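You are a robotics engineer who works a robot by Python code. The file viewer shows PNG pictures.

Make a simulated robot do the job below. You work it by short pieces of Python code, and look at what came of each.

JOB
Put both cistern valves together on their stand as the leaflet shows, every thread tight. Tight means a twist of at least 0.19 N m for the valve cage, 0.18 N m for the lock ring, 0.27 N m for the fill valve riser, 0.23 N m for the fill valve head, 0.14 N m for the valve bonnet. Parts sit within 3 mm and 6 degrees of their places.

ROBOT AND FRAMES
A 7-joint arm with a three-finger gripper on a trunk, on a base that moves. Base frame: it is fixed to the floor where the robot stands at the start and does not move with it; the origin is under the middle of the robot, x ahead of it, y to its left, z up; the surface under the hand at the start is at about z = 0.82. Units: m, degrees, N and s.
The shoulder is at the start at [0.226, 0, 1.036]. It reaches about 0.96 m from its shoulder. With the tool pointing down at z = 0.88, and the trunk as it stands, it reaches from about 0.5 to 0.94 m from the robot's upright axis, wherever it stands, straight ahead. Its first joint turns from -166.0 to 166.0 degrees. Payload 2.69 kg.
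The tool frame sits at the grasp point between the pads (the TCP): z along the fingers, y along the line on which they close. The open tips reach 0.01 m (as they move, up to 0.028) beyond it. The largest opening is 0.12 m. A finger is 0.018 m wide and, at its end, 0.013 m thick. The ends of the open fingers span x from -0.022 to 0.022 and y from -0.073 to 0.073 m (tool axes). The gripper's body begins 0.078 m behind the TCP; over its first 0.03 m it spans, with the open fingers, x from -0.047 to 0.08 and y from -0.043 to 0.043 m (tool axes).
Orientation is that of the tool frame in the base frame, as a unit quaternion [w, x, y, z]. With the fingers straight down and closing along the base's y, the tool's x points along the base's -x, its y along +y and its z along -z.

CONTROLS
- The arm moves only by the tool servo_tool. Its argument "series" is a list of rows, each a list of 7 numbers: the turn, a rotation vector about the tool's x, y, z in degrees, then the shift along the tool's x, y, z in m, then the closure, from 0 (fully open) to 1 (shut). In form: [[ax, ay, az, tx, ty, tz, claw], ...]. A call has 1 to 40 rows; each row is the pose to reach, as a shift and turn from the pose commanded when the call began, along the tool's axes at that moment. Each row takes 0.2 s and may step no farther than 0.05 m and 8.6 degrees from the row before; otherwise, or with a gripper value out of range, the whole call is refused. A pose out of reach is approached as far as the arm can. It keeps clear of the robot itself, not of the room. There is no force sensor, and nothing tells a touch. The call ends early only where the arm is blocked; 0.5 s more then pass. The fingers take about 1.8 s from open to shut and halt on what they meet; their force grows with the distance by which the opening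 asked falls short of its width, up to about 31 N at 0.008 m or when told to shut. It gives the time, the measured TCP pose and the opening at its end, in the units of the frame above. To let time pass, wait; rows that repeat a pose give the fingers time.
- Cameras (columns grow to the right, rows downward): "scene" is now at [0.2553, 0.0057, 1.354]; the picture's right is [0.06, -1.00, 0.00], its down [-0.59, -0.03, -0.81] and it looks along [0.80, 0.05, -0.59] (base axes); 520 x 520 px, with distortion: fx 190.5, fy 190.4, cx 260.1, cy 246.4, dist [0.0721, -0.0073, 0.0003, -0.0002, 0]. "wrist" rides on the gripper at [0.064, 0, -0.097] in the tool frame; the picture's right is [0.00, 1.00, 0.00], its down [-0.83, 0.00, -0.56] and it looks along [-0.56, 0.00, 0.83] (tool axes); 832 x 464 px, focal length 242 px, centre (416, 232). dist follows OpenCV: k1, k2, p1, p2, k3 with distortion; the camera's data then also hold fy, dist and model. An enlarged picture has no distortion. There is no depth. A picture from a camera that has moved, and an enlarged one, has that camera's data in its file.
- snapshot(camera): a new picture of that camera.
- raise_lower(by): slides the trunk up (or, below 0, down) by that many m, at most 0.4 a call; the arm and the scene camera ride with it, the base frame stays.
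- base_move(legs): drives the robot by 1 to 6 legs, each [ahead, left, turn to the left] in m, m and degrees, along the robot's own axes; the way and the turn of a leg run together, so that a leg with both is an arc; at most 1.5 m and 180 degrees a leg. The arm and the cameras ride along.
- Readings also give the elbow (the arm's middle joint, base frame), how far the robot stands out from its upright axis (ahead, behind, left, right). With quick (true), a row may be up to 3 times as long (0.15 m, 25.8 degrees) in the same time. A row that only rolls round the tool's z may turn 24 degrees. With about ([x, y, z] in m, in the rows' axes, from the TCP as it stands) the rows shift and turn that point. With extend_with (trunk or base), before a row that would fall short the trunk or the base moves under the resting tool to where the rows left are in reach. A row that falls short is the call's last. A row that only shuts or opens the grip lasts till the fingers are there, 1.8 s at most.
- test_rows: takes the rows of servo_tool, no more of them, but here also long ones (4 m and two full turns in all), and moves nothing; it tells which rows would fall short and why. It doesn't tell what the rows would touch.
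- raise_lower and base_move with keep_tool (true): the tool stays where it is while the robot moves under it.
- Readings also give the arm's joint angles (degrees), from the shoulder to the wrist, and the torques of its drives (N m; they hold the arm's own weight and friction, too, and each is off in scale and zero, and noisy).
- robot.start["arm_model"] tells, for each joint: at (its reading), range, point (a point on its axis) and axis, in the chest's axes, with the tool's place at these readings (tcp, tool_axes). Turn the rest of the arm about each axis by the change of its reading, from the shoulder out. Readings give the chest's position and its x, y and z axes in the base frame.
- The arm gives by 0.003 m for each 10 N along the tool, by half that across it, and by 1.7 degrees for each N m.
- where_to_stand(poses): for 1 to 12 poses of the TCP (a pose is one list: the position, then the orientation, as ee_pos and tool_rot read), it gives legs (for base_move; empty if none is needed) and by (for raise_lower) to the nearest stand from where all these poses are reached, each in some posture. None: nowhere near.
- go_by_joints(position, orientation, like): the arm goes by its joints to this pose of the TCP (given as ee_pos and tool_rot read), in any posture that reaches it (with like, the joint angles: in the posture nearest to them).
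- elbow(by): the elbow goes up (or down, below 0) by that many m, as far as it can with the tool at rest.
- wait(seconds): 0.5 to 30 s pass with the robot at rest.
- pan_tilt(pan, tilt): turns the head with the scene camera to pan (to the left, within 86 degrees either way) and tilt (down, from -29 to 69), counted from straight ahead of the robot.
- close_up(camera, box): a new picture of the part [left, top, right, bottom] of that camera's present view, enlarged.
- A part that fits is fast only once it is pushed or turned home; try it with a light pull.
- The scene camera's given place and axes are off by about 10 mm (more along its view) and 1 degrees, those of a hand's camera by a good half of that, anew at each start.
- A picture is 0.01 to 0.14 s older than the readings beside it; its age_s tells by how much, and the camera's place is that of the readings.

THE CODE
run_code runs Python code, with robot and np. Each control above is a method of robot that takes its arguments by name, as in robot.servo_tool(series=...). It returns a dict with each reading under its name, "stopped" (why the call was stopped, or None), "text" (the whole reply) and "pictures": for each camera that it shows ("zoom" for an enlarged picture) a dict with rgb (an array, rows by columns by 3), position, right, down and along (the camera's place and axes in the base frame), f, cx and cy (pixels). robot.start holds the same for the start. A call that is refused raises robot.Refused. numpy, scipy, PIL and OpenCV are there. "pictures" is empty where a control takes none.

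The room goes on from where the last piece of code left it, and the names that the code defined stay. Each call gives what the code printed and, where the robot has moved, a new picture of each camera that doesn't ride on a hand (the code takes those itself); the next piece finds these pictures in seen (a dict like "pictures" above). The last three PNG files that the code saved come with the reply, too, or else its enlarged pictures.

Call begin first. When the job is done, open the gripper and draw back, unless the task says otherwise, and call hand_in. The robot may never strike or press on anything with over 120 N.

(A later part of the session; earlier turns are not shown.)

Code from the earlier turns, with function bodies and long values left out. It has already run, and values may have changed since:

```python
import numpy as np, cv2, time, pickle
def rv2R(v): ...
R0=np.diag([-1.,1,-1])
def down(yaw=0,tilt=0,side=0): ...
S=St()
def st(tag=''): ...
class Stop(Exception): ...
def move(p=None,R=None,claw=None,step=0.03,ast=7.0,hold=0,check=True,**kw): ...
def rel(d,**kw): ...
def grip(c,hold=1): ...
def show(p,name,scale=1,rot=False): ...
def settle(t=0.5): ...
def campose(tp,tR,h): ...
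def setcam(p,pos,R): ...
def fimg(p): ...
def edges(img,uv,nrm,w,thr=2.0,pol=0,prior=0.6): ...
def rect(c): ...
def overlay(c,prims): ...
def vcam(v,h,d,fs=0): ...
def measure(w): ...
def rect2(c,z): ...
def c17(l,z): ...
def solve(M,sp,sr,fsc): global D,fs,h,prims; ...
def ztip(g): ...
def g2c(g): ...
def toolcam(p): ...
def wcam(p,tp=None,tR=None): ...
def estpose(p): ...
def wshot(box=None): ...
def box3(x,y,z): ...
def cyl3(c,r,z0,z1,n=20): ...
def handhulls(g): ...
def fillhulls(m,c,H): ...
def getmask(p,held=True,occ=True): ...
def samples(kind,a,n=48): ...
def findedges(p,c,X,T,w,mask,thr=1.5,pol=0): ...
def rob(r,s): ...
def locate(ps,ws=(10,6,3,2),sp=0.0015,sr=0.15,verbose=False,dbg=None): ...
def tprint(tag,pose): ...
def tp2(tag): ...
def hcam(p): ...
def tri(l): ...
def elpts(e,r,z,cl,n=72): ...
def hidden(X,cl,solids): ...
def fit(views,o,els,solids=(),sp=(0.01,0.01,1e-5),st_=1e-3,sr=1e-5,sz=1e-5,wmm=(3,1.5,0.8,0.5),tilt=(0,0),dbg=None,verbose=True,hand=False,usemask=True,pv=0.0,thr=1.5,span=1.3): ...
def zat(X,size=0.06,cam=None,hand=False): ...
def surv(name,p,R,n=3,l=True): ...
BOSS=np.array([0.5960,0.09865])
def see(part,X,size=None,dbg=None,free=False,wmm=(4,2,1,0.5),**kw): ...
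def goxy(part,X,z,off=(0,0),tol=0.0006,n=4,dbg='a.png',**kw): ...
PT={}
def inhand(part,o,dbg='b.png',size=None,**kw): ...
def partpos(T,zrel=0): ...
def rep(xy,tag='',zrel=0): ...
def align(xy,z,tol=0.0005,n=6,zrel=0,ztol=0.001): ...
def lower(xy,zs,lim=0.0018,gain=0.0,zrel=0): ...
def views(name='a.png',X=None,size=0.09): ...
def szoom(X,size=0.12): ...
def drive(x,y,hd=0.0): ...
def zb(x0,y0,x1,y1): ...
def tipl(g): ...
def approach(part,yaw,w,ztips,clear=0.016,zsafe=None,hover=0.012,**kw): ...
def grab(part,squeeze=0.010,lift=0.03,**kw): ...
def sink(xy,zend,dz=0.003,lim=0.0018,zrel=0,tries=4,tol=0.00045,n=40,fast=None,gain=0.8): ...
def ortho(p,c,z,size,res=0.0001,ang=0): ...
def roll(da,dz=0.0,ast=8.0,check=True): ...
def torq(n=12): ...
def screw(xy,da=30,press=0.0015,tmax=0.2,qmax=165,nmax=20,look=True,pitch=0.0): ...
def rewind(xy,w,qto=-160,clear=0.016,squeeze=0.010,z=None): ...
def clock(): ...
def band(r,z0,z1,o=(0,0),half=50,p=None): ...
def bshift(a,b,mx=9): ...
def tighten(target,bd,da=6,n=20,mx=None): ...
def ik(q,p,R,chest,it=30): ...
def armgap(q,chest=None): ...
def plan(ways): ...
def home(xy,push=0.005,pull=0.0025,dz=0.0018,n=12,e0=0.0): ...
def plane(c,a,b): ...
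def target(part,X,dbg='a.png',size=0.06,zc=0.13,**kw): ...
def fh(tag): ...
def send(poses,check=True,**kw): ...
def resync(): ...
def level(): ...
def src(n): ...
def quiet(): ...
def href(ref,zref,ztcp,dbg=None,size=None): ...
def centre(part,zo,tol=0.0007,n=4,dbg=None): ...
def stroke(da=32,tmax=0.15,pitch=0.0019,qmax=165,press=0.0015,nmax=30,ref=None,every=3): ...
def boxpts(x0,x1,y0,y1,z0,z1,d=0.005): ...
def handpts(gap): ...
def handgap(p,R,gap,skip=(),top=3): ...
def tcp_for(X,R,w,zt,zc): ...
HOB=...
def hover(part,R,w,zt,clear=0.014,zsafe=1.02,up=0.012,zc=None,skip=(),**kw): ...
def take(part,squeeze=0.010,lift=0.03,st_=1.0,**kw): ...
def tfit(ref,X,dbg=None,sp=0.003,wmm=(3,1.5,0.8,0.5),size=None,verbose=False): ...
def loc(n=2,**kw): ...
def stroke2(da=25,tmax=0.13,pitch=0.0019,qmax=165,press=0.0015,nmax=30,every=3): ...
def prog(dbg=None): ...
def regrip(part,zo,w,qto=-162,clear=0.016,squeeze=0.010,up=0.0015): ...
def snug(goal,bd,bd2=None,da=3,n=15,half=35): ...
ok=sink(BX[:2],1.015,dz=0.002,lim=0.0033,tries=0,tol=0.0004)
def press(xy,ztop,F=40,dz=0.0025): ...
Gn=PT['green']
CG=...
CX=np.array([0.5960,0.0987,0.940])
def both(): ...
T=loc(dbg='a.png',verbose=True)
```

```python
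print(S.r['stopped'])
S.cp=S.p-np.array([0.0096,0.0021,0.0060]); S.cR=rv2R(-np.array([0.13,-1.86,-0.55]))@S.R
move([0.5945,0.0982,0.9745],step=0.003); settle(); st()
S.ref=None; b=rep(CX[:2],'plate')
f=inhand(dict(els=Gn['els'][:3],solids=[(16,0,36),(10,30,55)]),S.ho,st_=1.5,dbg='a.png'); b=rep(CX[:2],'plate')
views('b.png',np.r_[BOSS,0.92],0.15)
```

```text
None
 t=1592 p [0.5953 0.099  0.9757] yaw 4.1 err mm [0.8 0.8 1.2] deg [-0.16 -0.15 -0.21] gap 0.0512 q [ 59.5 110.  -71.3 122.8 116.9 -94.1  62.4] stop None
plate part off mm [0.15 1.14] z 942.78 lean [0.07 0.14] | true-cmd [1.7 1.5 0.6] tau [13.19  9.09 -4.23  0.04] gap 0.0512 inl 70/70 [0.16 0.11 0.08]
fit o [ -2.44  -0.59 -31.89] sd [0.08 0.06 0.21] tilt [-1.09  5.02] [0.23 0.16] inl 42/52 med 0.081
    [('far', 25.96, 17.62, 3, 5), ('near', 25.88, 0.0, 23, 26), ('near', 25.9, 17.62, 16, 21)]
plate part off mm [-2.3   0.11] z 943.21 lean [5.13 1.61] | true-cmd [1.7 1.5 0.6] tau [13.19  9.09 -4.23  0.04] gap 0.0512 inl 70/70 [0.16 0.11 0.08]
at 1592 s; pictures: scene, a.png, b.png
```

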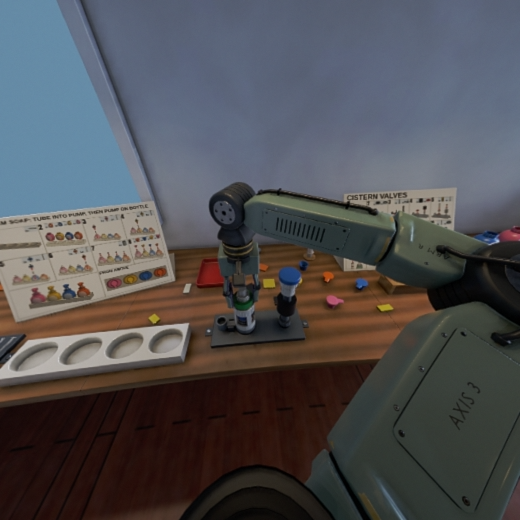

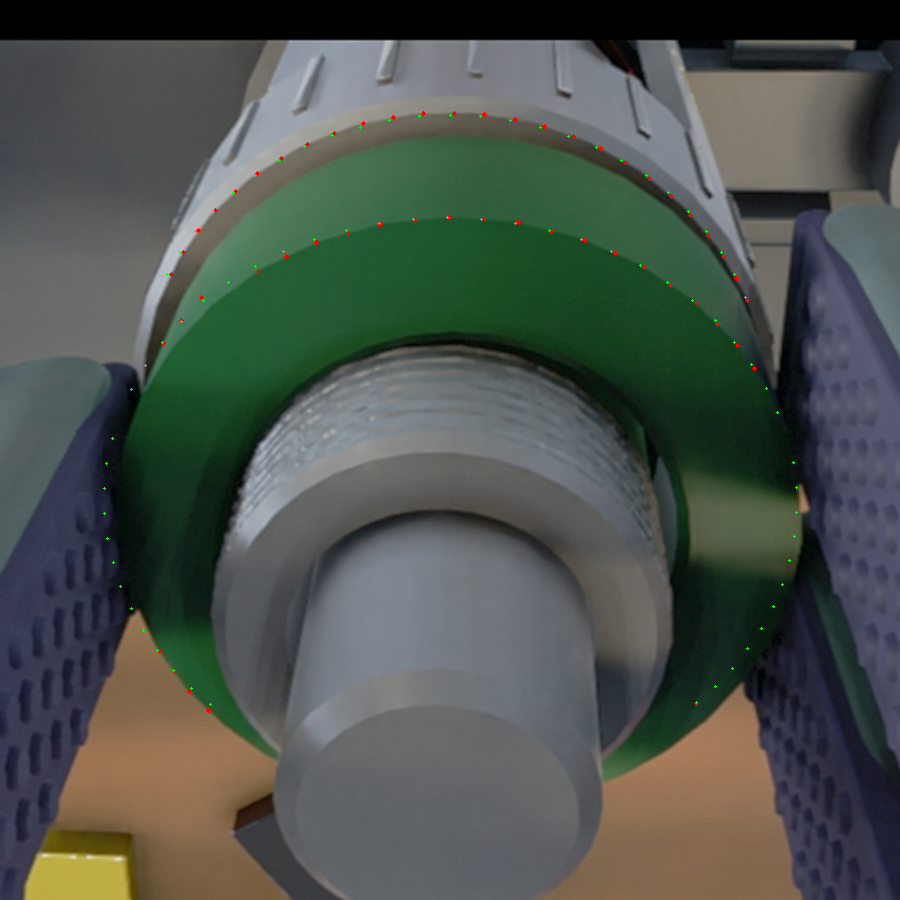

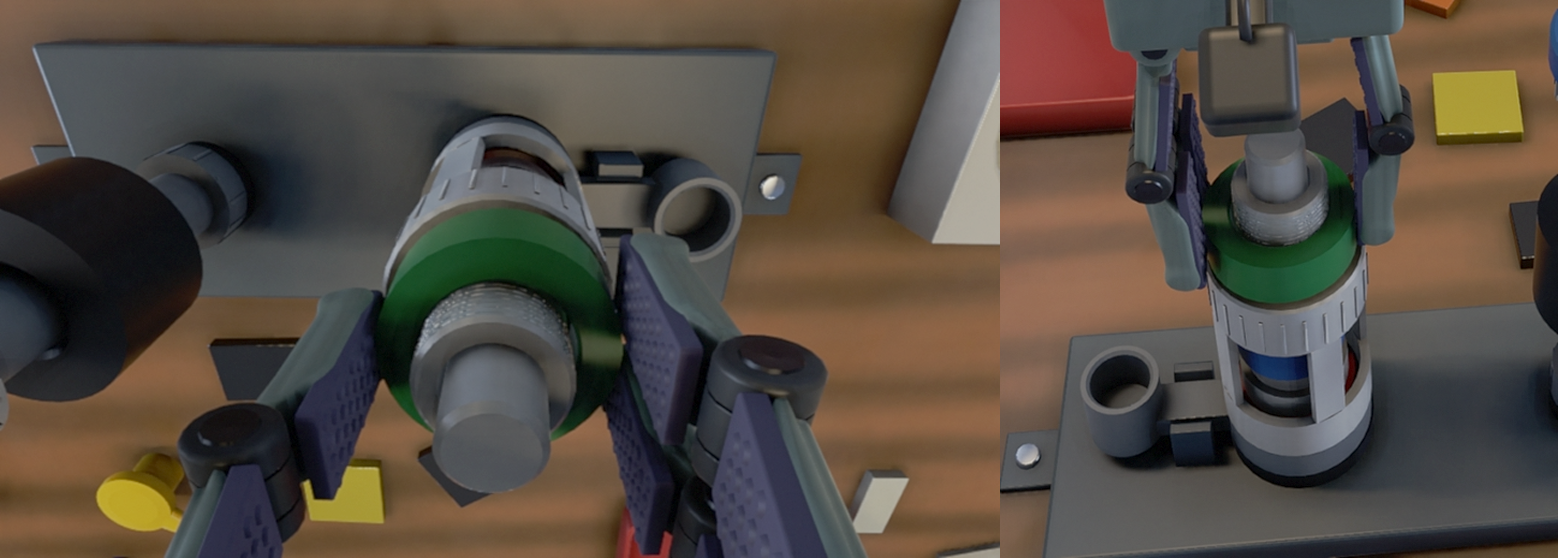

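```python
rel([0,0,-0.001]); grip(g2c(0.068)); S.held=[]; settle()
T=loc(); p=zat(np.r_[BOSS,0.93],0.11); p['ep'],p['eR']=T
rel([0,0,0.075],step=0.012); settle(); resync(); T=loc(); p2=zat(np.r_[BOSS,0.92],0.13); p2['ep'],p2['eR']=T
move([0.56,0.099,1.05]); settle(); T=loc(); p3=zat(np.r_[BOSS,0.91],0.16); p3['ep'],p3['eR']=T
f=fit([p,p2,p3],np.r_[BOSS,0.856],[('near',27.92,0),('near',28.0,83.0),('near',15.0,117.7),('far',16,116.8)],[(15.8,80,116),(27.6,64,82),(10,117,136),(25.8,84,101)],sp=(0.002,0.002,0.002),st_=1.0,pv=0.0005,wmm=(1.5,1,0.6,0.4))
f=fit([p,p2,p3],np.r_[BOSS,0.940],[('near',25.9,17.62),('far',25.96,17.62),('near',25.88,0)],[(15.8,0,32),(10,33,52)],sp=(0.002,0.002,0.002),st_=1.0,pv=0.0005,wmm=(1.2,0.8,0.6,0.4),dbg='a.png')
s=szoom(np.r_[BOSS,0.87],0.12); show((255*(s['rgb']/255.)**0.7),'b.png',1.8)
```

```text
fit o [595.49  99.28 856.59] sd [0.29 0.29 0.3 ] tilt [-0.06  0.1 ] [0.02 0.02] inl 276/296 med 0.042
    [('near', 27.92, 0.0, 70, 71), ('near', 28.0, 83.0, 58, 70), ('near', 15.0, 117.7, 84, 86), ('far', 16.0, 116.8, 64, 69)]
fit o [593.79  99.25 941.9 ] sd [0.29 0.29 0.32] tilt [-1.59  3.24] [0.14 0.08] inl 151/235 med 0.112
    [('near', 25.9, 17.62, 63, 80), ('far', 25.96, 17.62, 26, 76), ('near', 25.88, 0.0, 62, 79)]
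at 1598 s; pictures: scene, a.png, b.png
```

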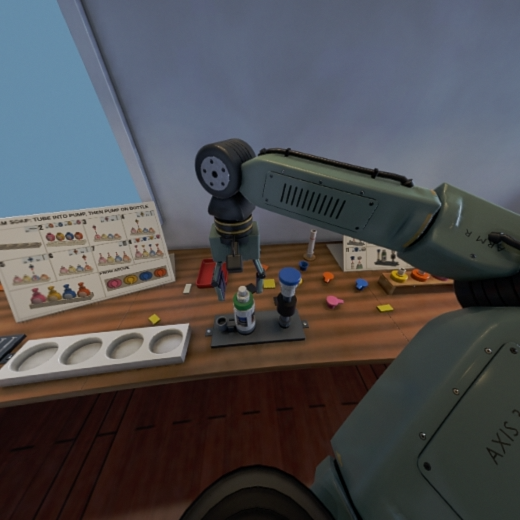

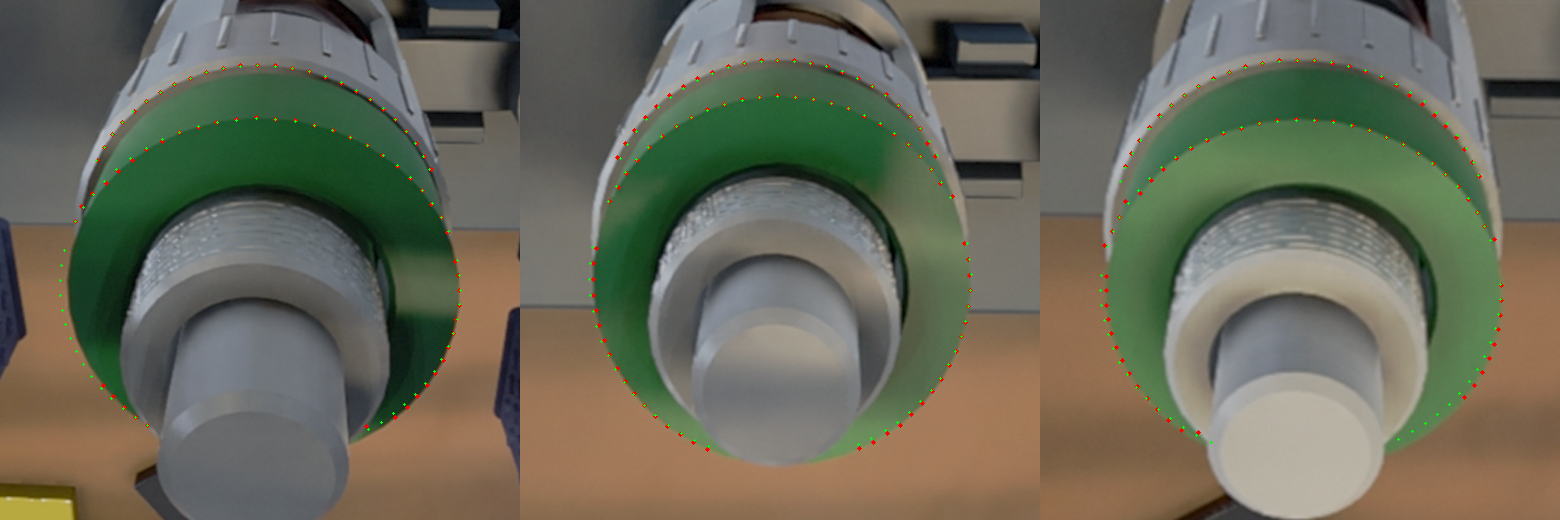

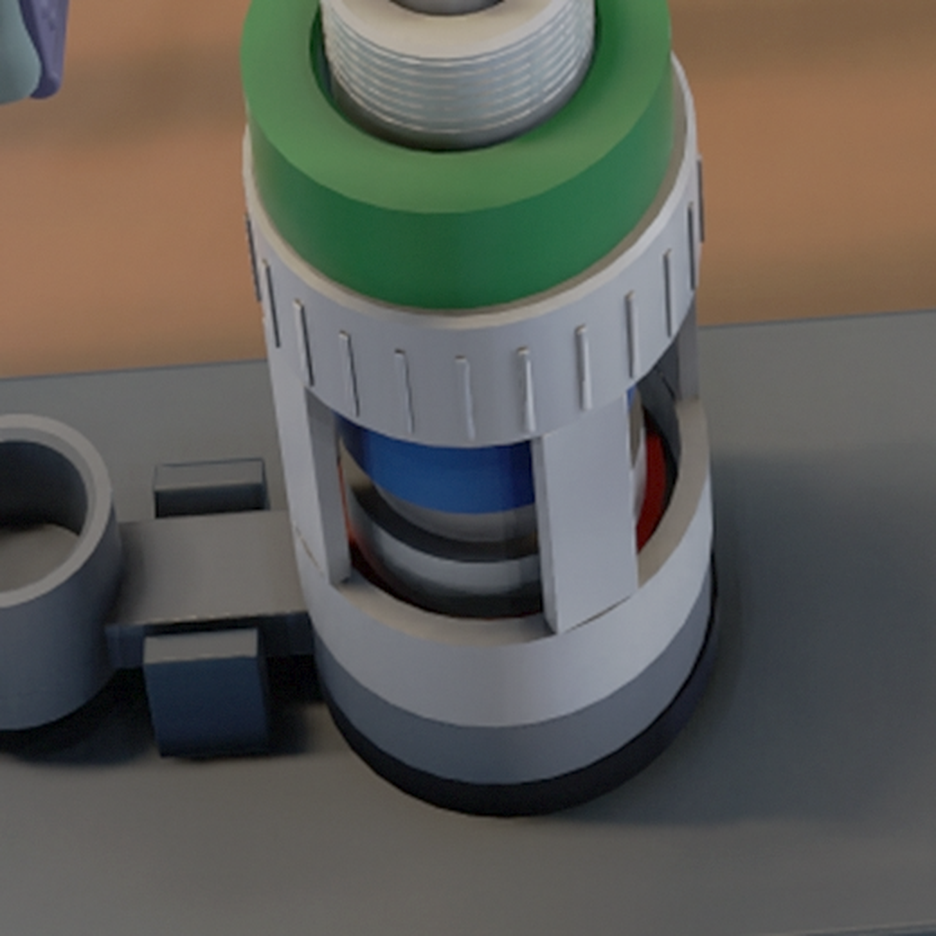

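```python
f=fit([p,p2,p3],np.r_[BOSS+[0,0.001],0.9406],[('near',25.9,17.62),('far',25.96,17.62)],[(15.8,0,32),(10,33,52)],sp=(0.002,0.002,0.002),st_=1.0,pv=0.0005,wmm=(1.5,1,0.6,0.4))
code='''
def sink(xy,zend,dz=0.003,lim=0.0028,zrel=0,tries=1,tol=0.00045,n=40,fast=None,gain=0.8,most=0.0035):
    "lower the held part to zend, steering it to the axis xy; stops on a fit that disagrees with the readings"
    b,_=partpos(S.T,zrel); off=S.cp[2]-b[2]; z=b[2]; bad=0; c0=S.cp[:2]+(xy-b[:2]); r0=S.T[0]-S.p
    for i in range(n):
        d=xy-b[:2]; d=np.where(np.abs(d)>tol,d*gain,0); lag=b[2]-z
        if np.abs(S.T[0]-S.p-r0).max()>0.0035: print('  fit disagrees with the readings',np.round((S.T[0]-S.p-r0)*1e3,1)); return None
        if lag>lim:
            bad+=1
            if bad>tries: print('  held up at %.1f'%(b[2]*1e3)); return False
            z=b[2]-0.0003; d=xy-b[:2]
        elif z<=zend+1e-6: return True
        else: z=max(zend,z-(fast[1] if fast and z<fast[0] else dz))
        c=c0+np.clip(S.cp[:2]+d-c0,-most,most)
        move([c[0],c[1],z+off],step=0.003); b=rep(xy,'to %.1f'%(z*1e3),zrel)
    return False
'''
open('lib28.py','w').write(code); exec(code)
S.occ.append(cyl3(BOSS,0.0265,0.94,0.959)); HOB['green']=(BOSS,0.0262,0.958)
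move([0.58,0.099,1.095]); move([0.60,-0.05,1.095]); drive(0.0,-0.42,0)
L=PT['lock']; L['els']=[('far',22.47,11.6),('all',16.19,10.57),('near',22.56,0.0),('near',22.47,11.6)]
hover(L,down(4),0.045,0.003,clear=0.016,zsafe=0.96)
views('b.png',L['o']+[0,0,0.01],0.08)
```

```text
fit o [595.9  100.01 940.15] sd [0.3  0.29 0.3 ] tilt [-0.03 -0.41] [0.13 0.16] inl 173/178 med 0.034
    [('near', 25.9, 17.62, 71, 75), ('far', 25.96, 17.62, 102, 103)]
base [0.0074, -0.4196, 0.2] stop None tcp [ 0.6024 -0.5159  1.0924] yaw 5.3 [0.646, 0.306, 0.306, 0.384]
hand gap [(0.3778, 'knuckle2', 'cleaf0'), (0.3812, 'link2', 'cleaf0'), (0.3842, 'wrist', 'wall')]
  at [ 0.641 -0.641  0.96 ] q [  82.   98.  -72.  106.  102. -105.   22.] err 0.000 gap (0.437, 'wrist', 'cleaf2')
  at [ 0.641 -0.641  0.852] q [ 84.  90. -82. 110.  92. -97.  23.] err 0.000 gap (0.403, 'wrist', 'cleaf0')
  worst (0.403, 'wrist', 'cleaf0')
fit o [ 641.09 -640.66  820.2 ] sd [0.02 0.02 0.  ] tilt [0. 0.] [0. 0.] inl 148/161 med 0.022
    [('far', 22.39, 11.6, 39, 43), ('all', 16.24, 10.57, 72, 72), ('near', 22.45, 0.0, 14, 21), ('near', 22.41, 11.6, 23, 25)]
  offset mm [ 0.56 -0.43 -1.33]
fit o [ 641.57 -641.24  820.2 ] sd [0.02 0.02 0.  ] tilt [0. 0.] [0. 0.] inl 152/163 med 0.022
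    [('far', 22.31, 11.6, 40, 43), ('all', 16.18, 10.57, 72, 72), ('near', 22.38, 0.0, 20, 23), ('near', 22.32, 11.6, 20, 25)]
  offset mm [ 1.4  -1.07 -0.61]
fit o [ 640.98 -640.92  820.2 ] sd [0.02 0.02 0.  ] tilt [0. 0.] [0. 0.] inl 154/167 med 0.019
    [('far', 22.56, 11.6, 40, 43), ('all', 16.35, 10.57, 72, 72), ('near', 22.6, 0.0, 19, 26), ('near', 22.55, 11.6, 23, 26)]
  offset mm [ 0.71  0.58 -2.38]
fit o [ 640.83 -642.24  820.2 ] sd [0.02 0.02 0.  ] tilt [0. 0.] [0. 0.] inl 151/165 med 0.021
    [('far', 22.47, 11.6, 40, 43), ('all', 16.29, 10.57, 72, 72), ('near', 22.54, 0.0, 17, 24), ('near', 22.48, 11.6, 22, 26)]
  offset mm [-0.6   0.53  1.27]
q [ 84.6  98.3 -84.8 109.9  99.7 -92.   22.2]
at 1612 s; pictures: scene, a.png, b.png
```

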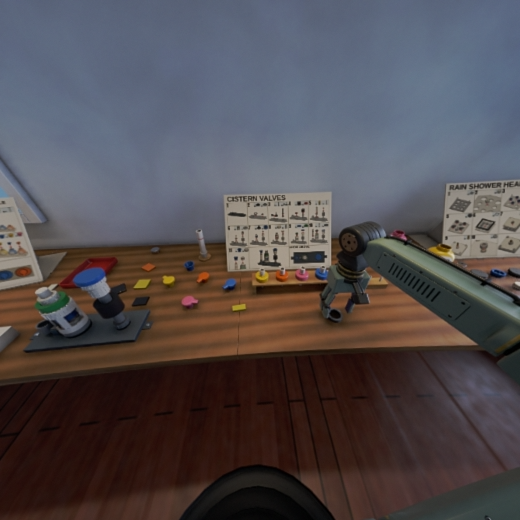

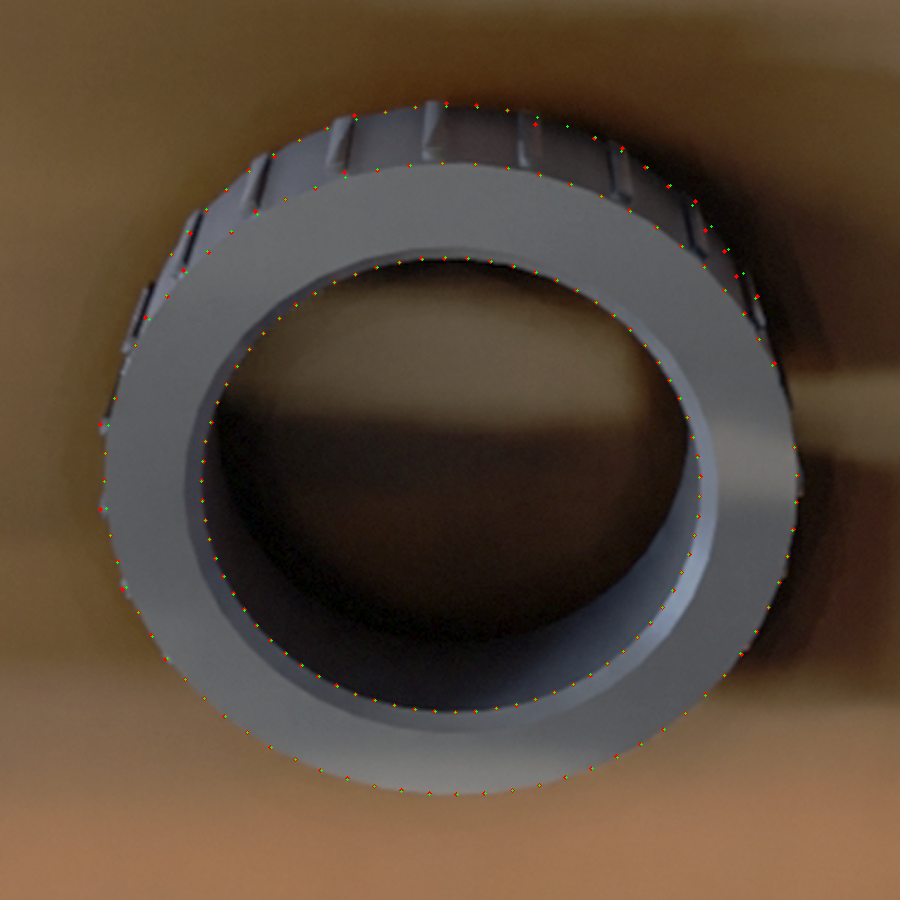

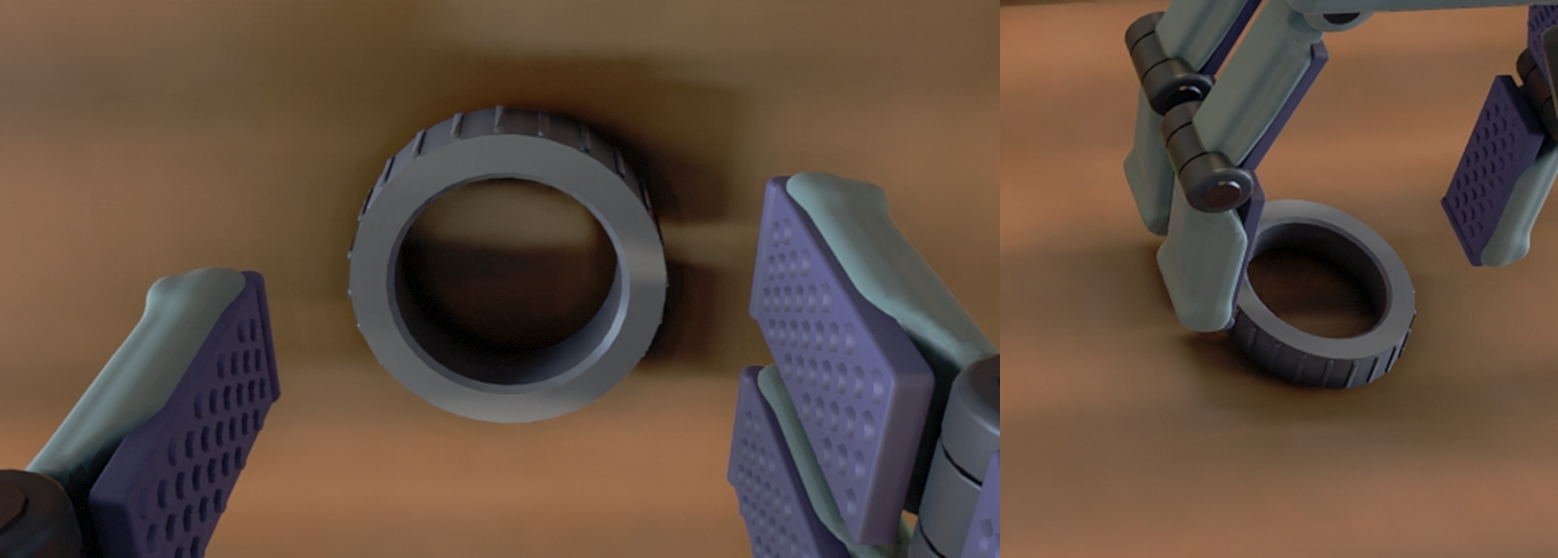

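```python
f=take(L,st_=1.0)
move([S.cp[0],S.cp[1],0.96],step=0.02); move([0.62,-0.51,1.095]); drive(0.0,0.06,0)
move([0.63,0.03,1.095],down(4)); move([0.597,0.099,1.06]); settle(); resync()
f=inhand(L,S.ho,st_=0.5,dbg=None,verbose=True)
S.ref=None; NP=np.array([0.5958,0.0996])
align(NP,1.005,tol=0.001,n=3); rel([0,0,-0.022],step=0.008); align(NP,0.980,tol=0.0005,n=5)
p=zat(np.r_[BOSS,0.978],0.06); p['ep'],p['eR']=S.T
f=fit([(p,wcam(p))],np.r_[NP,0.9743],[('far',16,-0.9)],[(10,0,19)],sp=(0.002,0.002,1e-5),wmm=(1.2,0.8,0.5,0.4),usemask=False,dbg='a.png',span=1.8)
views('b.png',np.r_[BOSS,0.975],0.08)
```

```text
fit o [ 641.01 -641.11  820.2 ] sd [0.02 0.02 0.  ] tilt [0. 0.] [0. 0.] inl 154/162 med 0.020
    [('far', 22.33, 11.6, 43, 43), ('all', 16.2, 10.57, 72, 72), ('near', 22.42, 0.0, 18, 22), ('near', 22.36, 11.6, 21, 25)]
  offset mm [-1.58 -0.26 -0.83]
fit o [ 640.18 -641.25  820.2 ] sd [0.02 0.02 0.  ] tilt [0. 0.] [0. 0.] inl 155/165 med 0.019
    [('far', 22.34, 11.6, 43, 43), ('all', 16.21, 10.57, 72, 72), ('near', 22.43, 0.0, 18, 24), ('near', 22.36, 11.6, 22, 26)]
  offset mm [ 0.2  -0.75 -0.18]
expected in hand [  0.19  -0.8  -31.5 ] [-0.07 -0.07]
gap 0.0442
 t=1616 p [ 0.6416 -0.6393  0.881 ] yaw 3.9 err mm [0.7 1.5 1.3] deg [ 0.11  0.   -0.1 ] gap 0.0442 q [ 84.6  98.4 -84.1 109.7 100.  -92.6  22.2] stop None
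fit o [  0.42   0.23 -31.76] sd [0.08 0.04 0.12] tilt [ 0.4  -0.11] [0.22 0.17] inl 143/149 med 0.088
    [('far', 22.47, 11.6, 26, 26), ('all', 16.19, 10.57, 72, 72), ('near', 22.56, 0.0, 25, 26), ('near', 22.47, 11.6, 20, 25)]
base [-0.004, 0.0611, 0.7] stop None tcp [ 0.6111 -0.0256  1.0979] yaw 4.4 [0.663, 0.306, 0.306, 0.374]
fit o [  0.59   0.17 -31.98] sd [0.08 0.04 0.13] tilt [ 0.3 -0.5] [0.23 0.18] inl 124/147 med 0.116
    [('far', 22.47, 11.6, 26, 26), ('all', 16.19, 10.57, 61, 72), ('near', 22.56, 0.0, 25, 26), ('near', 22.47, 11.6, 12, 23)]
align part off mm [2.21 2.52] z 1031.03 lean [-0.22 -0.35] | true-cmd [0.3 1.8 0.8] tau [12.78  8.52 -5.31 -0.07] gap 0.0442 inl 61/94 [0.19 0.15 0.13]
align part off mm [-0.05 -0.2 ] z 1005.54 lean [-0.22 -0.34] | true-cmd [0.2 1.6 1.3] tau [12.6   7.01 -5.16 -0.01] gap 0.0442 inl 60/98 [0.21 0.14 0.11]
align part off mm [-0.66 -0.38] z 981.86 lean [-0.21 -0.35] | true-cmd [-0.4  1.5 -0.4] tau [12.63  8.21 -4.47 -0.04] gap 0.0442 inl 74/105 [0.19 0.13 0.1 ]
align part off mm [ 0.33 -1.37] z 979.89 lean [-0.18 -0.36] | true-cmd [-0.1  0.1 -0.5] tau [13.41  7.93 -4.47 -0.03] gap 0.0442 inl 88/108 [0.19 0.13 0.11]
align part off mm [ 0.1  -0.04] z 979.93 lean [-0.22 -0.35] | true-cmd [ 0.   0.  -0.4] tau [13.31  8.16 -5.39  0.02] gap 0.0442 inl 78/108 [0.22 0.13 0.11]
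fit o [595.95  99.5  974.3 ] sd [0.08 0.03 0.  ] tilt [0. 0.] [0. 0.] inl 21/21 med 0.028
    [('far', 16.0, -0.9, 21, 21)]
at 1629 s; pictures: scene, a.png, b.png
```

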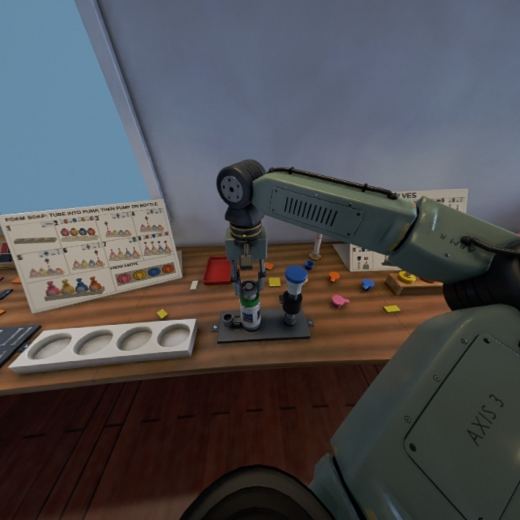

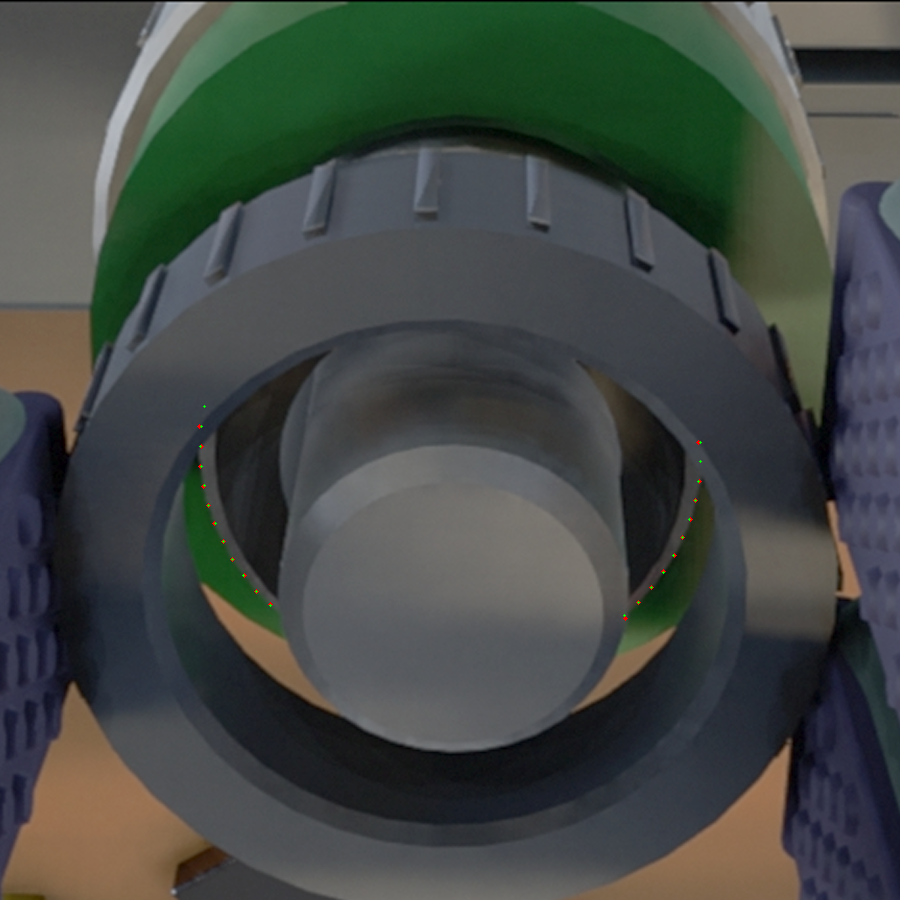

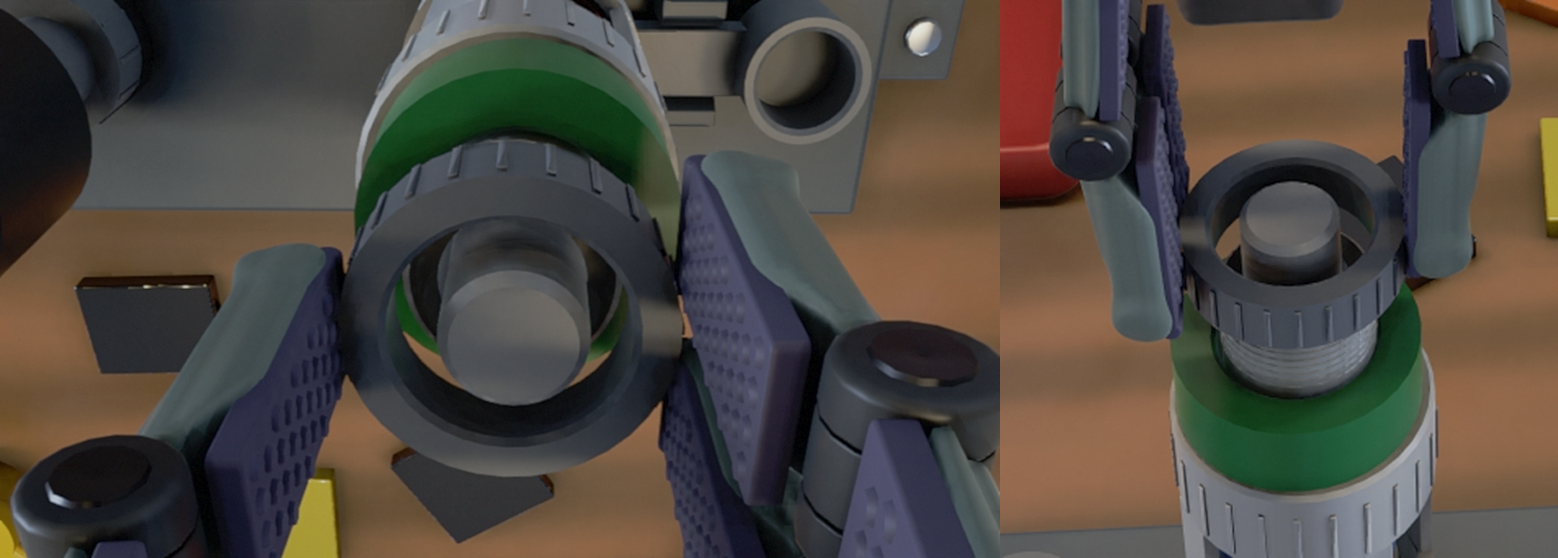

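```python
S.ho=np.array([0.0004,0.0002,-0.0317]); S.ht=np.array([0.2,-0.1]); NP=np.array([0.5959,0.0995]); rep(NP)
ok=sink(NP,0.957,dz=0.002,lim=0.0033,tries=1,tol=0.0004); print(ok)
views('b.png',np.r_[BOSS,0.97],0.08)
```

```text
part off mm [-0.11  0.07] z 980.19 lean [ 0.17 -0.22] | true-cmd [ 0.1  0.  -0.5] tau [13.31  8.16 -5.39  0.02] gap 0.0442 inl 81/108 [0.2  0.13 0.11]
to 978.2 part off mm [-1.27  0.38] z 978.70 lean [ 0.14 -0.19] | true-cmd [-1.1  0.4  0.1] tau [12.89  7.55 -4.79  0.04] gap 0.0442 inl 63/104 [0.24 0.13 0.11]
to 976.2 part off mm [0.4  0.45] z 977.13 lean [ 0.18 -0.18] | true-cmd [-0.4  0.4  0.5] tau [12.72  7.72 -5.21  0.  ] gap 0.0442 inl 85/104 [0.19 0.13 0.11]
to 974.2 part off mm [0.36 0.3 ] z 976.09 lean [ 0.17 -0.22] | true-cmd [-0.5  0.6  1.4] tau [12.87  7.83 -4.74  0.04] gap 0.0442 inl 80/104 [0.23 0.13 0.11]
to 972.2 part off mm [0.58 0.23] z 973.93 lean [ 0.19 -0.22] | true-cmd [-0.2  0.6  1.3] tau [13.33  7.26 -5.42  0.01] gap 0.0442 inl 89/104 [0.18 0.13 0.1 ]
to 970.2 part off mm [0.11 0.11] z 970.37 lean [ 0.21 -0.13] | true-cmd [-0.2  0.5 -0.3] tau [12.19  7.92 -4.89 -0.02] gap 0.0442 inl 70/105 [0.18 0.13 0.1 ]
to 968.2 part off mm [-0.15 -0.02] z 969.25 lean [ 0.18 -0.19] | true-cmd [-0.5  0.3  0.6] tau [12.57  7.56 -4.4   0.06] gap 0.0442 inl 77/102 [0.22 0.12 0.1 ]
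to 966.2 part off mm [-0.79  0.12] z 967.49 lean [ 0.15 -0.17] | true-cmd [-1.1  0.5  0.9] tau [12.68  7.87 -4.64  0.03] gap 0.0442 inl 72/98 [0.23 0.12 0.1 ]
to 964.2 part off mm [-0.88  0.07] z 967.49 lean [ 0.17 -0.19] | true-cmd [-1.9  0.4  2.8] tau [12.24  5.94 -4.47 -0.07] gap 0.0442 inl 71/96 [0.24 0.12 0.1 ]
to 967.2 part off mm [-0.16  0.27] z 967.45 lean [ 0.44 -0.17] | true-cmd [-1.9  0.7 -0.2] tau [13.79  9.39 -6.88 -0.05] gap 0.0442 inl 63/96 [0.21 0.13 0.1 ]
to 965.2 part off mm [-0.72  0.3 ] z 967.49 lean [ 0.44 -0.17] | true-cmd [-2.4  0.7  1.8] tau [12.67  6.88 -5.45  0.08] gap 0.0442 inl 58/96 [0.24 0.13 0.1 ]
to 963.2 part off mm [0.05 0.28] z 967.42 lean [ 0.52 -0.16] | true-cmd [-2.2  0.7  3.8] tau [11.45  5.9  -6.07  0.04] gap 0.0442 inl 62/96 [0.22 0.13 0.1 ]
  held up at 967.4
False
at 1635 s; pictures: scene, b.png
```

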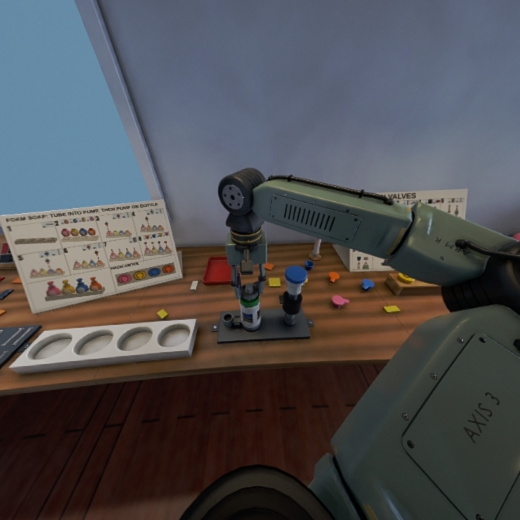

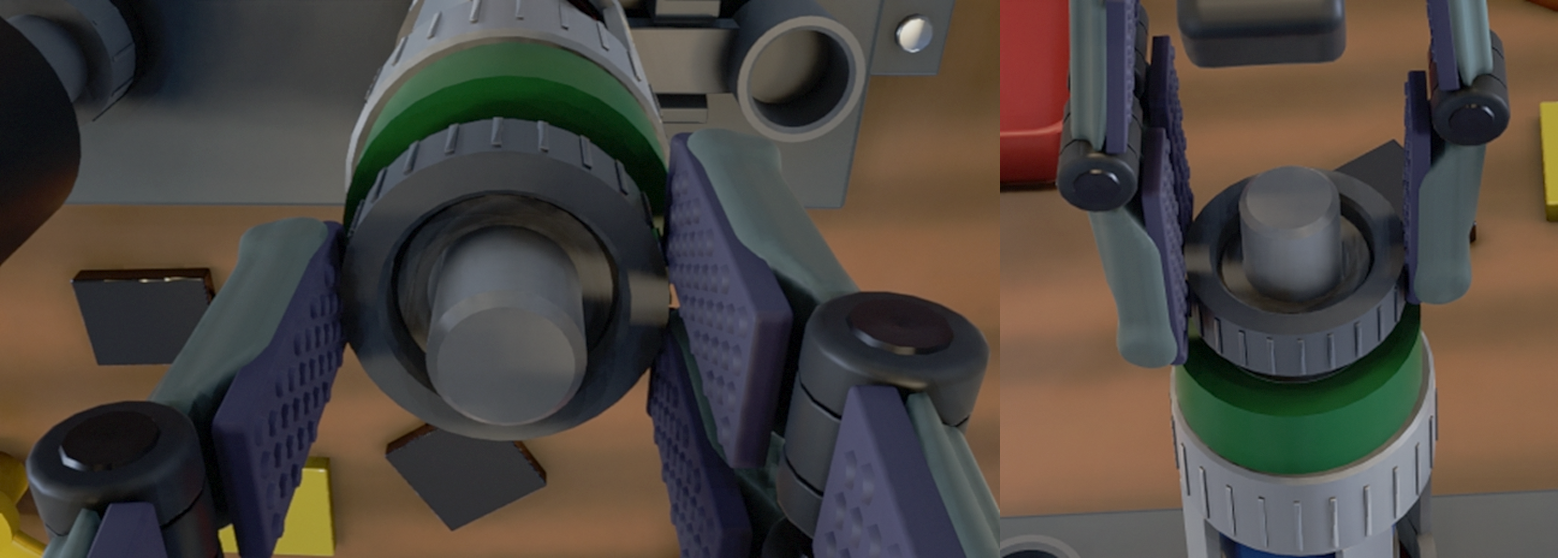

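```python
def prog2(dbg=None):
    o=S.ho.copy(); X=np.array([0,0,o[2]+0.9930-S.zr]); p=zat(X,0.045,hand=True)
    b=fit([p],X,[('all',8.5,0),('far',9.95,-1.45)],sp=(0.002,0.002,0.003),hand=True,verbose=False,wmm=(1.2,0.8,0.5,0.4),dbg=dbg,thr=0.8,span=2.6)
    S.zr=0.9930-(b['o'][2]-o[2]); print('   ring foot z %.2f'%(S.zr*1e3),'tube',np.round(b['o']*1e3,2),'%d/%d'%(b['inl'],b['n']))
rel([-0.0017,0.0003,0.0013]); S.turned=0; S.zr=0.9674; prog2()
print(stroke2(da=20,press=0,every=99,tmax=0.16)); prog2()
L2=dict(els=[('far',22.4,11.6),('near',22.48,0.0),('near',22.42,11.6),('all',16.22,10.57)],solids=[(10.2,5,37),(16,-5,10)])
regrip(L2,-0.0315,0.0445,clear=0.016)
f=inhand(L2,[0,0,-0.0315],st_=0.4,sp=(0.003,0.003,0.003),dbg='b.png',wmm=(1.5,1,0.6,0.4)); prog2()
print(stroke2(da=25,press=0.0012,every=99,tmax=0.16)); S.zr-=0.0015; prog2('a.png')
```

```text
ring foot z 966.63 tube [ 0.13  0.76 -5.33] 94/108
turned 20 q7 80 tq 0.09 (0.10) tau [12.5  6.4 -4.4] 
turned 40 q7 100 tq 0.07 (0.07) tau [12.4  6.1 -5. ] 
turned 60 q7 120 tq 0.04 (0.03) tau [12.2  6.6 -3.9] 
turned 80 q7 139 tq 0.04 (0.12) tau [12.   5.  -3.6] 
turned 100 q7 159 tq 0.06 (0.03) tau [12.6  6.5 -3.3] 
turned 105 q7 165 tq 0.09 (0.14) tau [11.8  6.4 -4.1] 
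end
   ring foot z 966.10 tube [-0.3   0.16 -4.8 ] 94/110
  centre [ -0.24  -0.03 -31.3 ] 113 133
regrip gap 0.0442 q7 -156.5
fit o [ -0.26   0.16 -31.39] sd [0.07 0.03 0.11] tilt [-0.07 -0.19] [0.18 0.16] inl 101/113 med 0.051
    [('far', 22.4, 11.6, 12, 12), ('near', 22.48, 0.0, 21, 26), ('near', 22.42, 11.6, 24, 25), ('all', 16.22, 10.57, 44, 50)]
   ring foot z 965.97 tube [-0.6  -0.25 -4.36] 95/110
turned 130 q7 -134 tq 0.04 (0.05) tau [13.1  6.9 -3.8] 
turned 155 q7 -110 tq 0.05 (0.08) tau [11.9  6.1 -3.7] 
turned 180 q7 -86 tq 0.12 (0.13) tau [12.9  6.7 -4.6] 
turned 205 q7 -61 tq 0.05 (0.06) tau [12.9  6.9 -5.5] 
turned 230 q7 -35 tq 0.08 (0.09) tau [12.8  6.8 -4.1] 
turned 255 q7 -10 tq 0.08 (0.14) tau [12.5  6.8 -3.7] 
turned 280 q7 14 tq 0.05 (0.02) tau [12.7  7.3 -4.3] 
turned 305 q7 39 tq 0.03 (0.02) tau [12.3  7.4 -5.3] 
turned 330 q7 64 tq 0.03 (0.05) tau [12.5  7.3 -4.7] 
turned 355 q7 90 tq 0.03 (0.03) tau [12.8  6.9 -5.1] 
turned 380 q7 115 tq 0.03 (0.02) tau [12.7  6.8 -4.2] 
turned 405 q7 139 tq 0.04 (0.12) tau [12.7  6.7 -4.7] 
turned 430 q7 164 tq 0.04 (0.01) tau [12.4  6.9 -4.8] 
end
   ring foot z 964.34 tube [-0.51  0.19 -2.73] 94/110
at 1680 s; pictures: scene, b.png, a.png
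```

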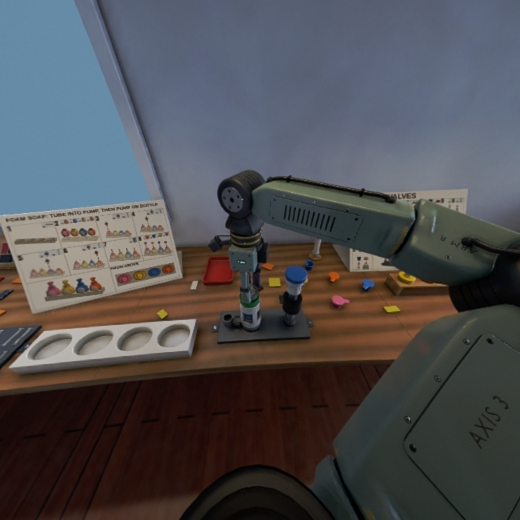

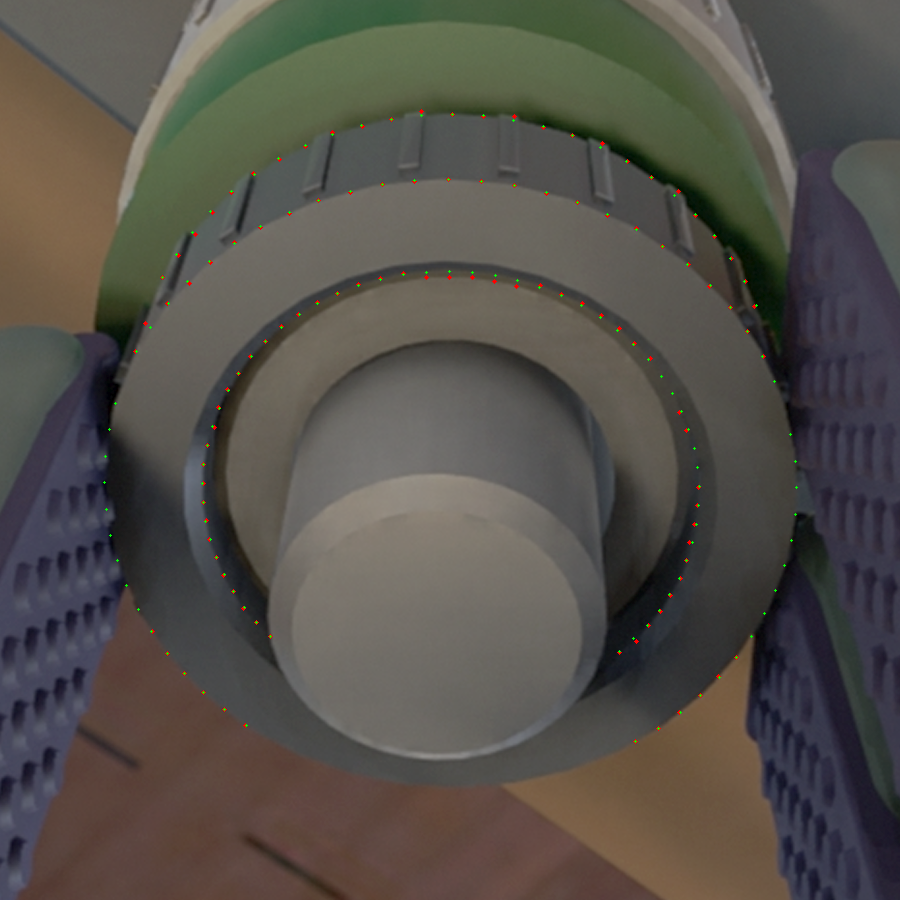

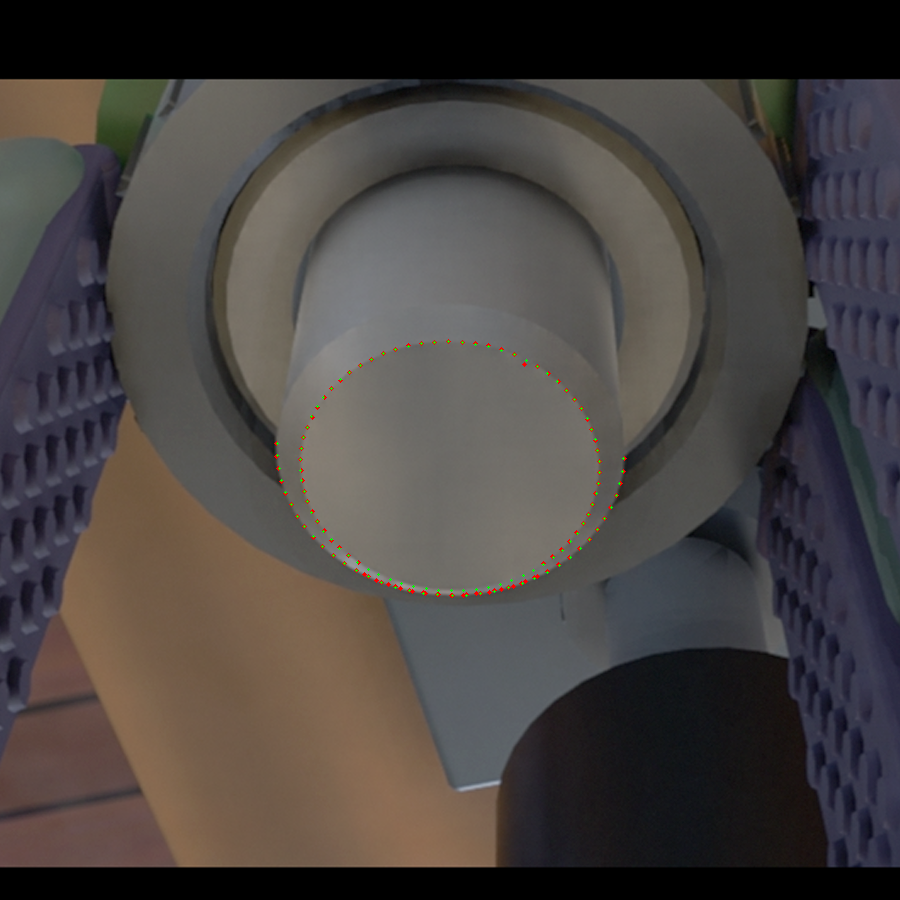

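```python
def centre(part,zo,tol=0.0007,n=4,dbg=None,wmm=(2,1.2,0.7,0.5)):
    o=np.array([0,0,zo])
    for k in range(n):
        f=inhand(part,o,dbg=dbg,st_=0.3,sp=(0.003,0.003,0.002),verbose=False,wmm=wmm); e=f['o']-[0,0,zo]; d=S.cR@R0@e; print('  centre',np.round(f['o']*1e3,2),f['inl'],f['n'])
        if np.abs(e).max()>0.004 or f['inl']<0.65*f['n']:
            inhand(part,o,dbg='a.png',st_=0.3,sp=(0.003,0.003,0.002),wmm=wmm); raise Stop('doubtful fit')
        if np.hypot(*d[:2])<tol and abs(d[2])<0.0012 or k==n-1: break
        if abs(d[2])<0.0012: d[2]=0
        rel(d*(1 if k==0 else 0.7),step=0.008)
    return f['o']
L2['els']=[('far',22.4,11.6),('near',22.48,0.0),('near',22.42,11.6)]
for k in range(5):
    regrip(L2,-0.0320,0.0445,clear=0.016,up=0.002)
    f=inhand(L2,S.ho,st_=0.4,sp=(0.003,0.003,0.003),dbg=None,wmm=(1.5,1,0.6,0.4),verbose=False); prog2()
    r=stroke2(da=25 if S.zr>0.9600 else 15,press=0.0012,every=99,tmax=0.15); print(r); S.zr-=0.001; prog2()
    if r!='end': break
views('b.png',np.r_[BOSS,0.965],0.08)
```

```text
centre [ -0.01  -0.38 -32.2 ] 71 81
regrip gap 0.0443 q7 -156.9
   ring foot z 964.13 tube [-0.25 -0.27 -3.56] 95/111
turned 455 q7 -134 tq 0.08 (0.09) tau [13.2  6.8 -3.9] 
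turned 480 q7 -111 tq 0.04 (0.08) tau [12.6  6.8 -4.3] 
turned 505 q7 -86 tq 0.02 (0.08) tau [12.1  7.3 -4. ] 
turned 530 q7 -60 tq 0.07 (-0.01) tau [13.   7.3 -4.5] 
turned 555 q7 -36 tq 0.06 (0.07) tau [13.   7.5 -4.3] 
turned 580 q7 -11 tq 0.08 (0.08) tau [12.8  6.3 -4.1] 
turned 605 q7 14 tq 0.04 (0.06) tau [12.7  7.1 -4.7] 
turned 630 q7 38 tq -0.02 (0.06) tau [13.2  8.3 -4.6] 
turned 655 q7 64 tq 0.02 (0.03) tau [12.9  7.  -3.8] 
turned 680 q7 89 tq 0.02 (-0.01) tau [12.4  7.1 -3.9] 
turned 705 q7 114 tq 0.03 (-0.02) tau [13.4  8.  -5.9] 
turned 730 q7 139 tq 0.07 (0.06) tau [13.   8.  -5.9] 
turned 755 q7 163 tq 0.03 (0.03) tau [13.   7.5 -5.4] 
end
   ring foot z 962.26 tube [-0.63  0.02 -1.69] 94/110
  centre [  0.2   -0.84 -34.07] 69 81
  centre [ -0.56  -0.17 -32.07] 69 81
regrip gap 0.0444 q7 -156.8
   ring foot z 962.30 tube [-0.87 -0.43 -1.44] 95/110
turned 780 q7 -134 tq 0.05 (0.01) tau [13.3  6.9 -3.7] 
turned 805 q7 -111 tq 0.06 (0.09) tau [12.6  6.3 -3.9] 
turned 830 q7 -86 tq 0.04 (0.08) tau [12.2  7.5 -4.1] 
turned 855 q7 -60 tq 0.03 (0.06) tau [12.8  6.6 -4.1] 
turned 880 q7 -36 tq 0.04 (0.08) tau [12.6  7.  -2.8] 
turned 905 q7 -11 tq 0.05 (0.07) tau [12.6  6.6 -4.1] 
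turned 930 q7 14 tq 0.01 (0.05) tau [11.6  6.2 -4. ] 
turned 955 q7 39 tq 0.03 (0.02) tau [12.3  6.3 -3.5] 
turned 980 q7 64 tq 0.07 (0.03) tau [12.3  7.2 -3.6] 
turned 1005 q7 89 tq 0.06 (0.06) tau [12.4  7.4 -3. ] 
turned 1030 q7 115 tq 0.10 (0.03) tau [12.6  7.1 -3.7] 
turned 1055 q7 139 tq 0.01 (-0.02) tau [12.9  6.9 -3.8] 
turned 1080 q7 162 tq 0.03 (0.02) tau [12.2  6.4 -4.1] 
end
   ring foot z 960.53 tube [-0.67  0.05  0.33] 93/110
  centre [ -0.41   0.76 -33.39] 71 81
  centre [  0.22   0.14 -32.37] 72 82
regrip gap 0.0445 q7 -156.7
   ring foot z 960.61 tube [ 0.22 -0.09 -0.03] 94/109
turned 1105 q7 -133 tq 0.06 (0.01) tau [13.   6.1 -3.3] 
turned 1130 q7 -110 tq 0.02 (-0.07) tau [13.1  7.4 -4.7] 
turned 1155 q7 -85 tq 0.03 (0.02) tau [12.2  5.2 -3.7] 
turned 1180 q7 -60 tq 0.08 (0.09) tau [12.6  6.6 -3.8] 
turned 1205 q7 -35 tq 0.11 (0.17) tau [12.9  7.  -3.9] 
turned 1230 q7 -9 tq 0.04 (0.05) tau [12.6  6.5 -3.4] 
turned 1255 q7 15 tq 0.07 (0.08) tau [13.1  7.5 -4.4] 
turned 1280 q7 40 tq -0.04 (-0.06) tau [11.9  6.9 -4.6] 
turned 1305 q7 65 tq 0.05 (0.02) tau [12.8  7.6 -4.9] 
turned 1330 q7 90 tq 0.07 (0.04) tau [12.1  6.3 -4.8] 
turned 1355 q7 115 tq 0.02 (0.05) tau [12.8  6.6 -4.9] 
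turned 1380 q7 140 tq 0.05 (0.03) tau [12.8  7.2 -5.1] 
turned 1405 q7 164 tq 0.07 (0.07) tau [12.1  6.6 -4.6] 
end
   ring foot z 958.61 tube [-0.38  0.18  1.97] 91/109
  centre [ -0.12  -0.84 -33.11] 72 81
  centre [ -0.13   0.5  -33.05] 74 82
regrip gap 0.044 q7 -157.4
   ring foot z 958.68 tube [-0.39 -0.43  1.01] 97/111
turned 1420 q7 -144 tq 0.15 (0.21) tau [12.8  6.6 -3.1] 
turned 1435 q7 -130 tq 0.25 (0.34) tau [12.2  5.6 -3.4] 
torque
   ring foot z 958.40 tube [-0.37 -0.43  1.29] 94/110
at 1805 s; pictures: scene, b.png
```

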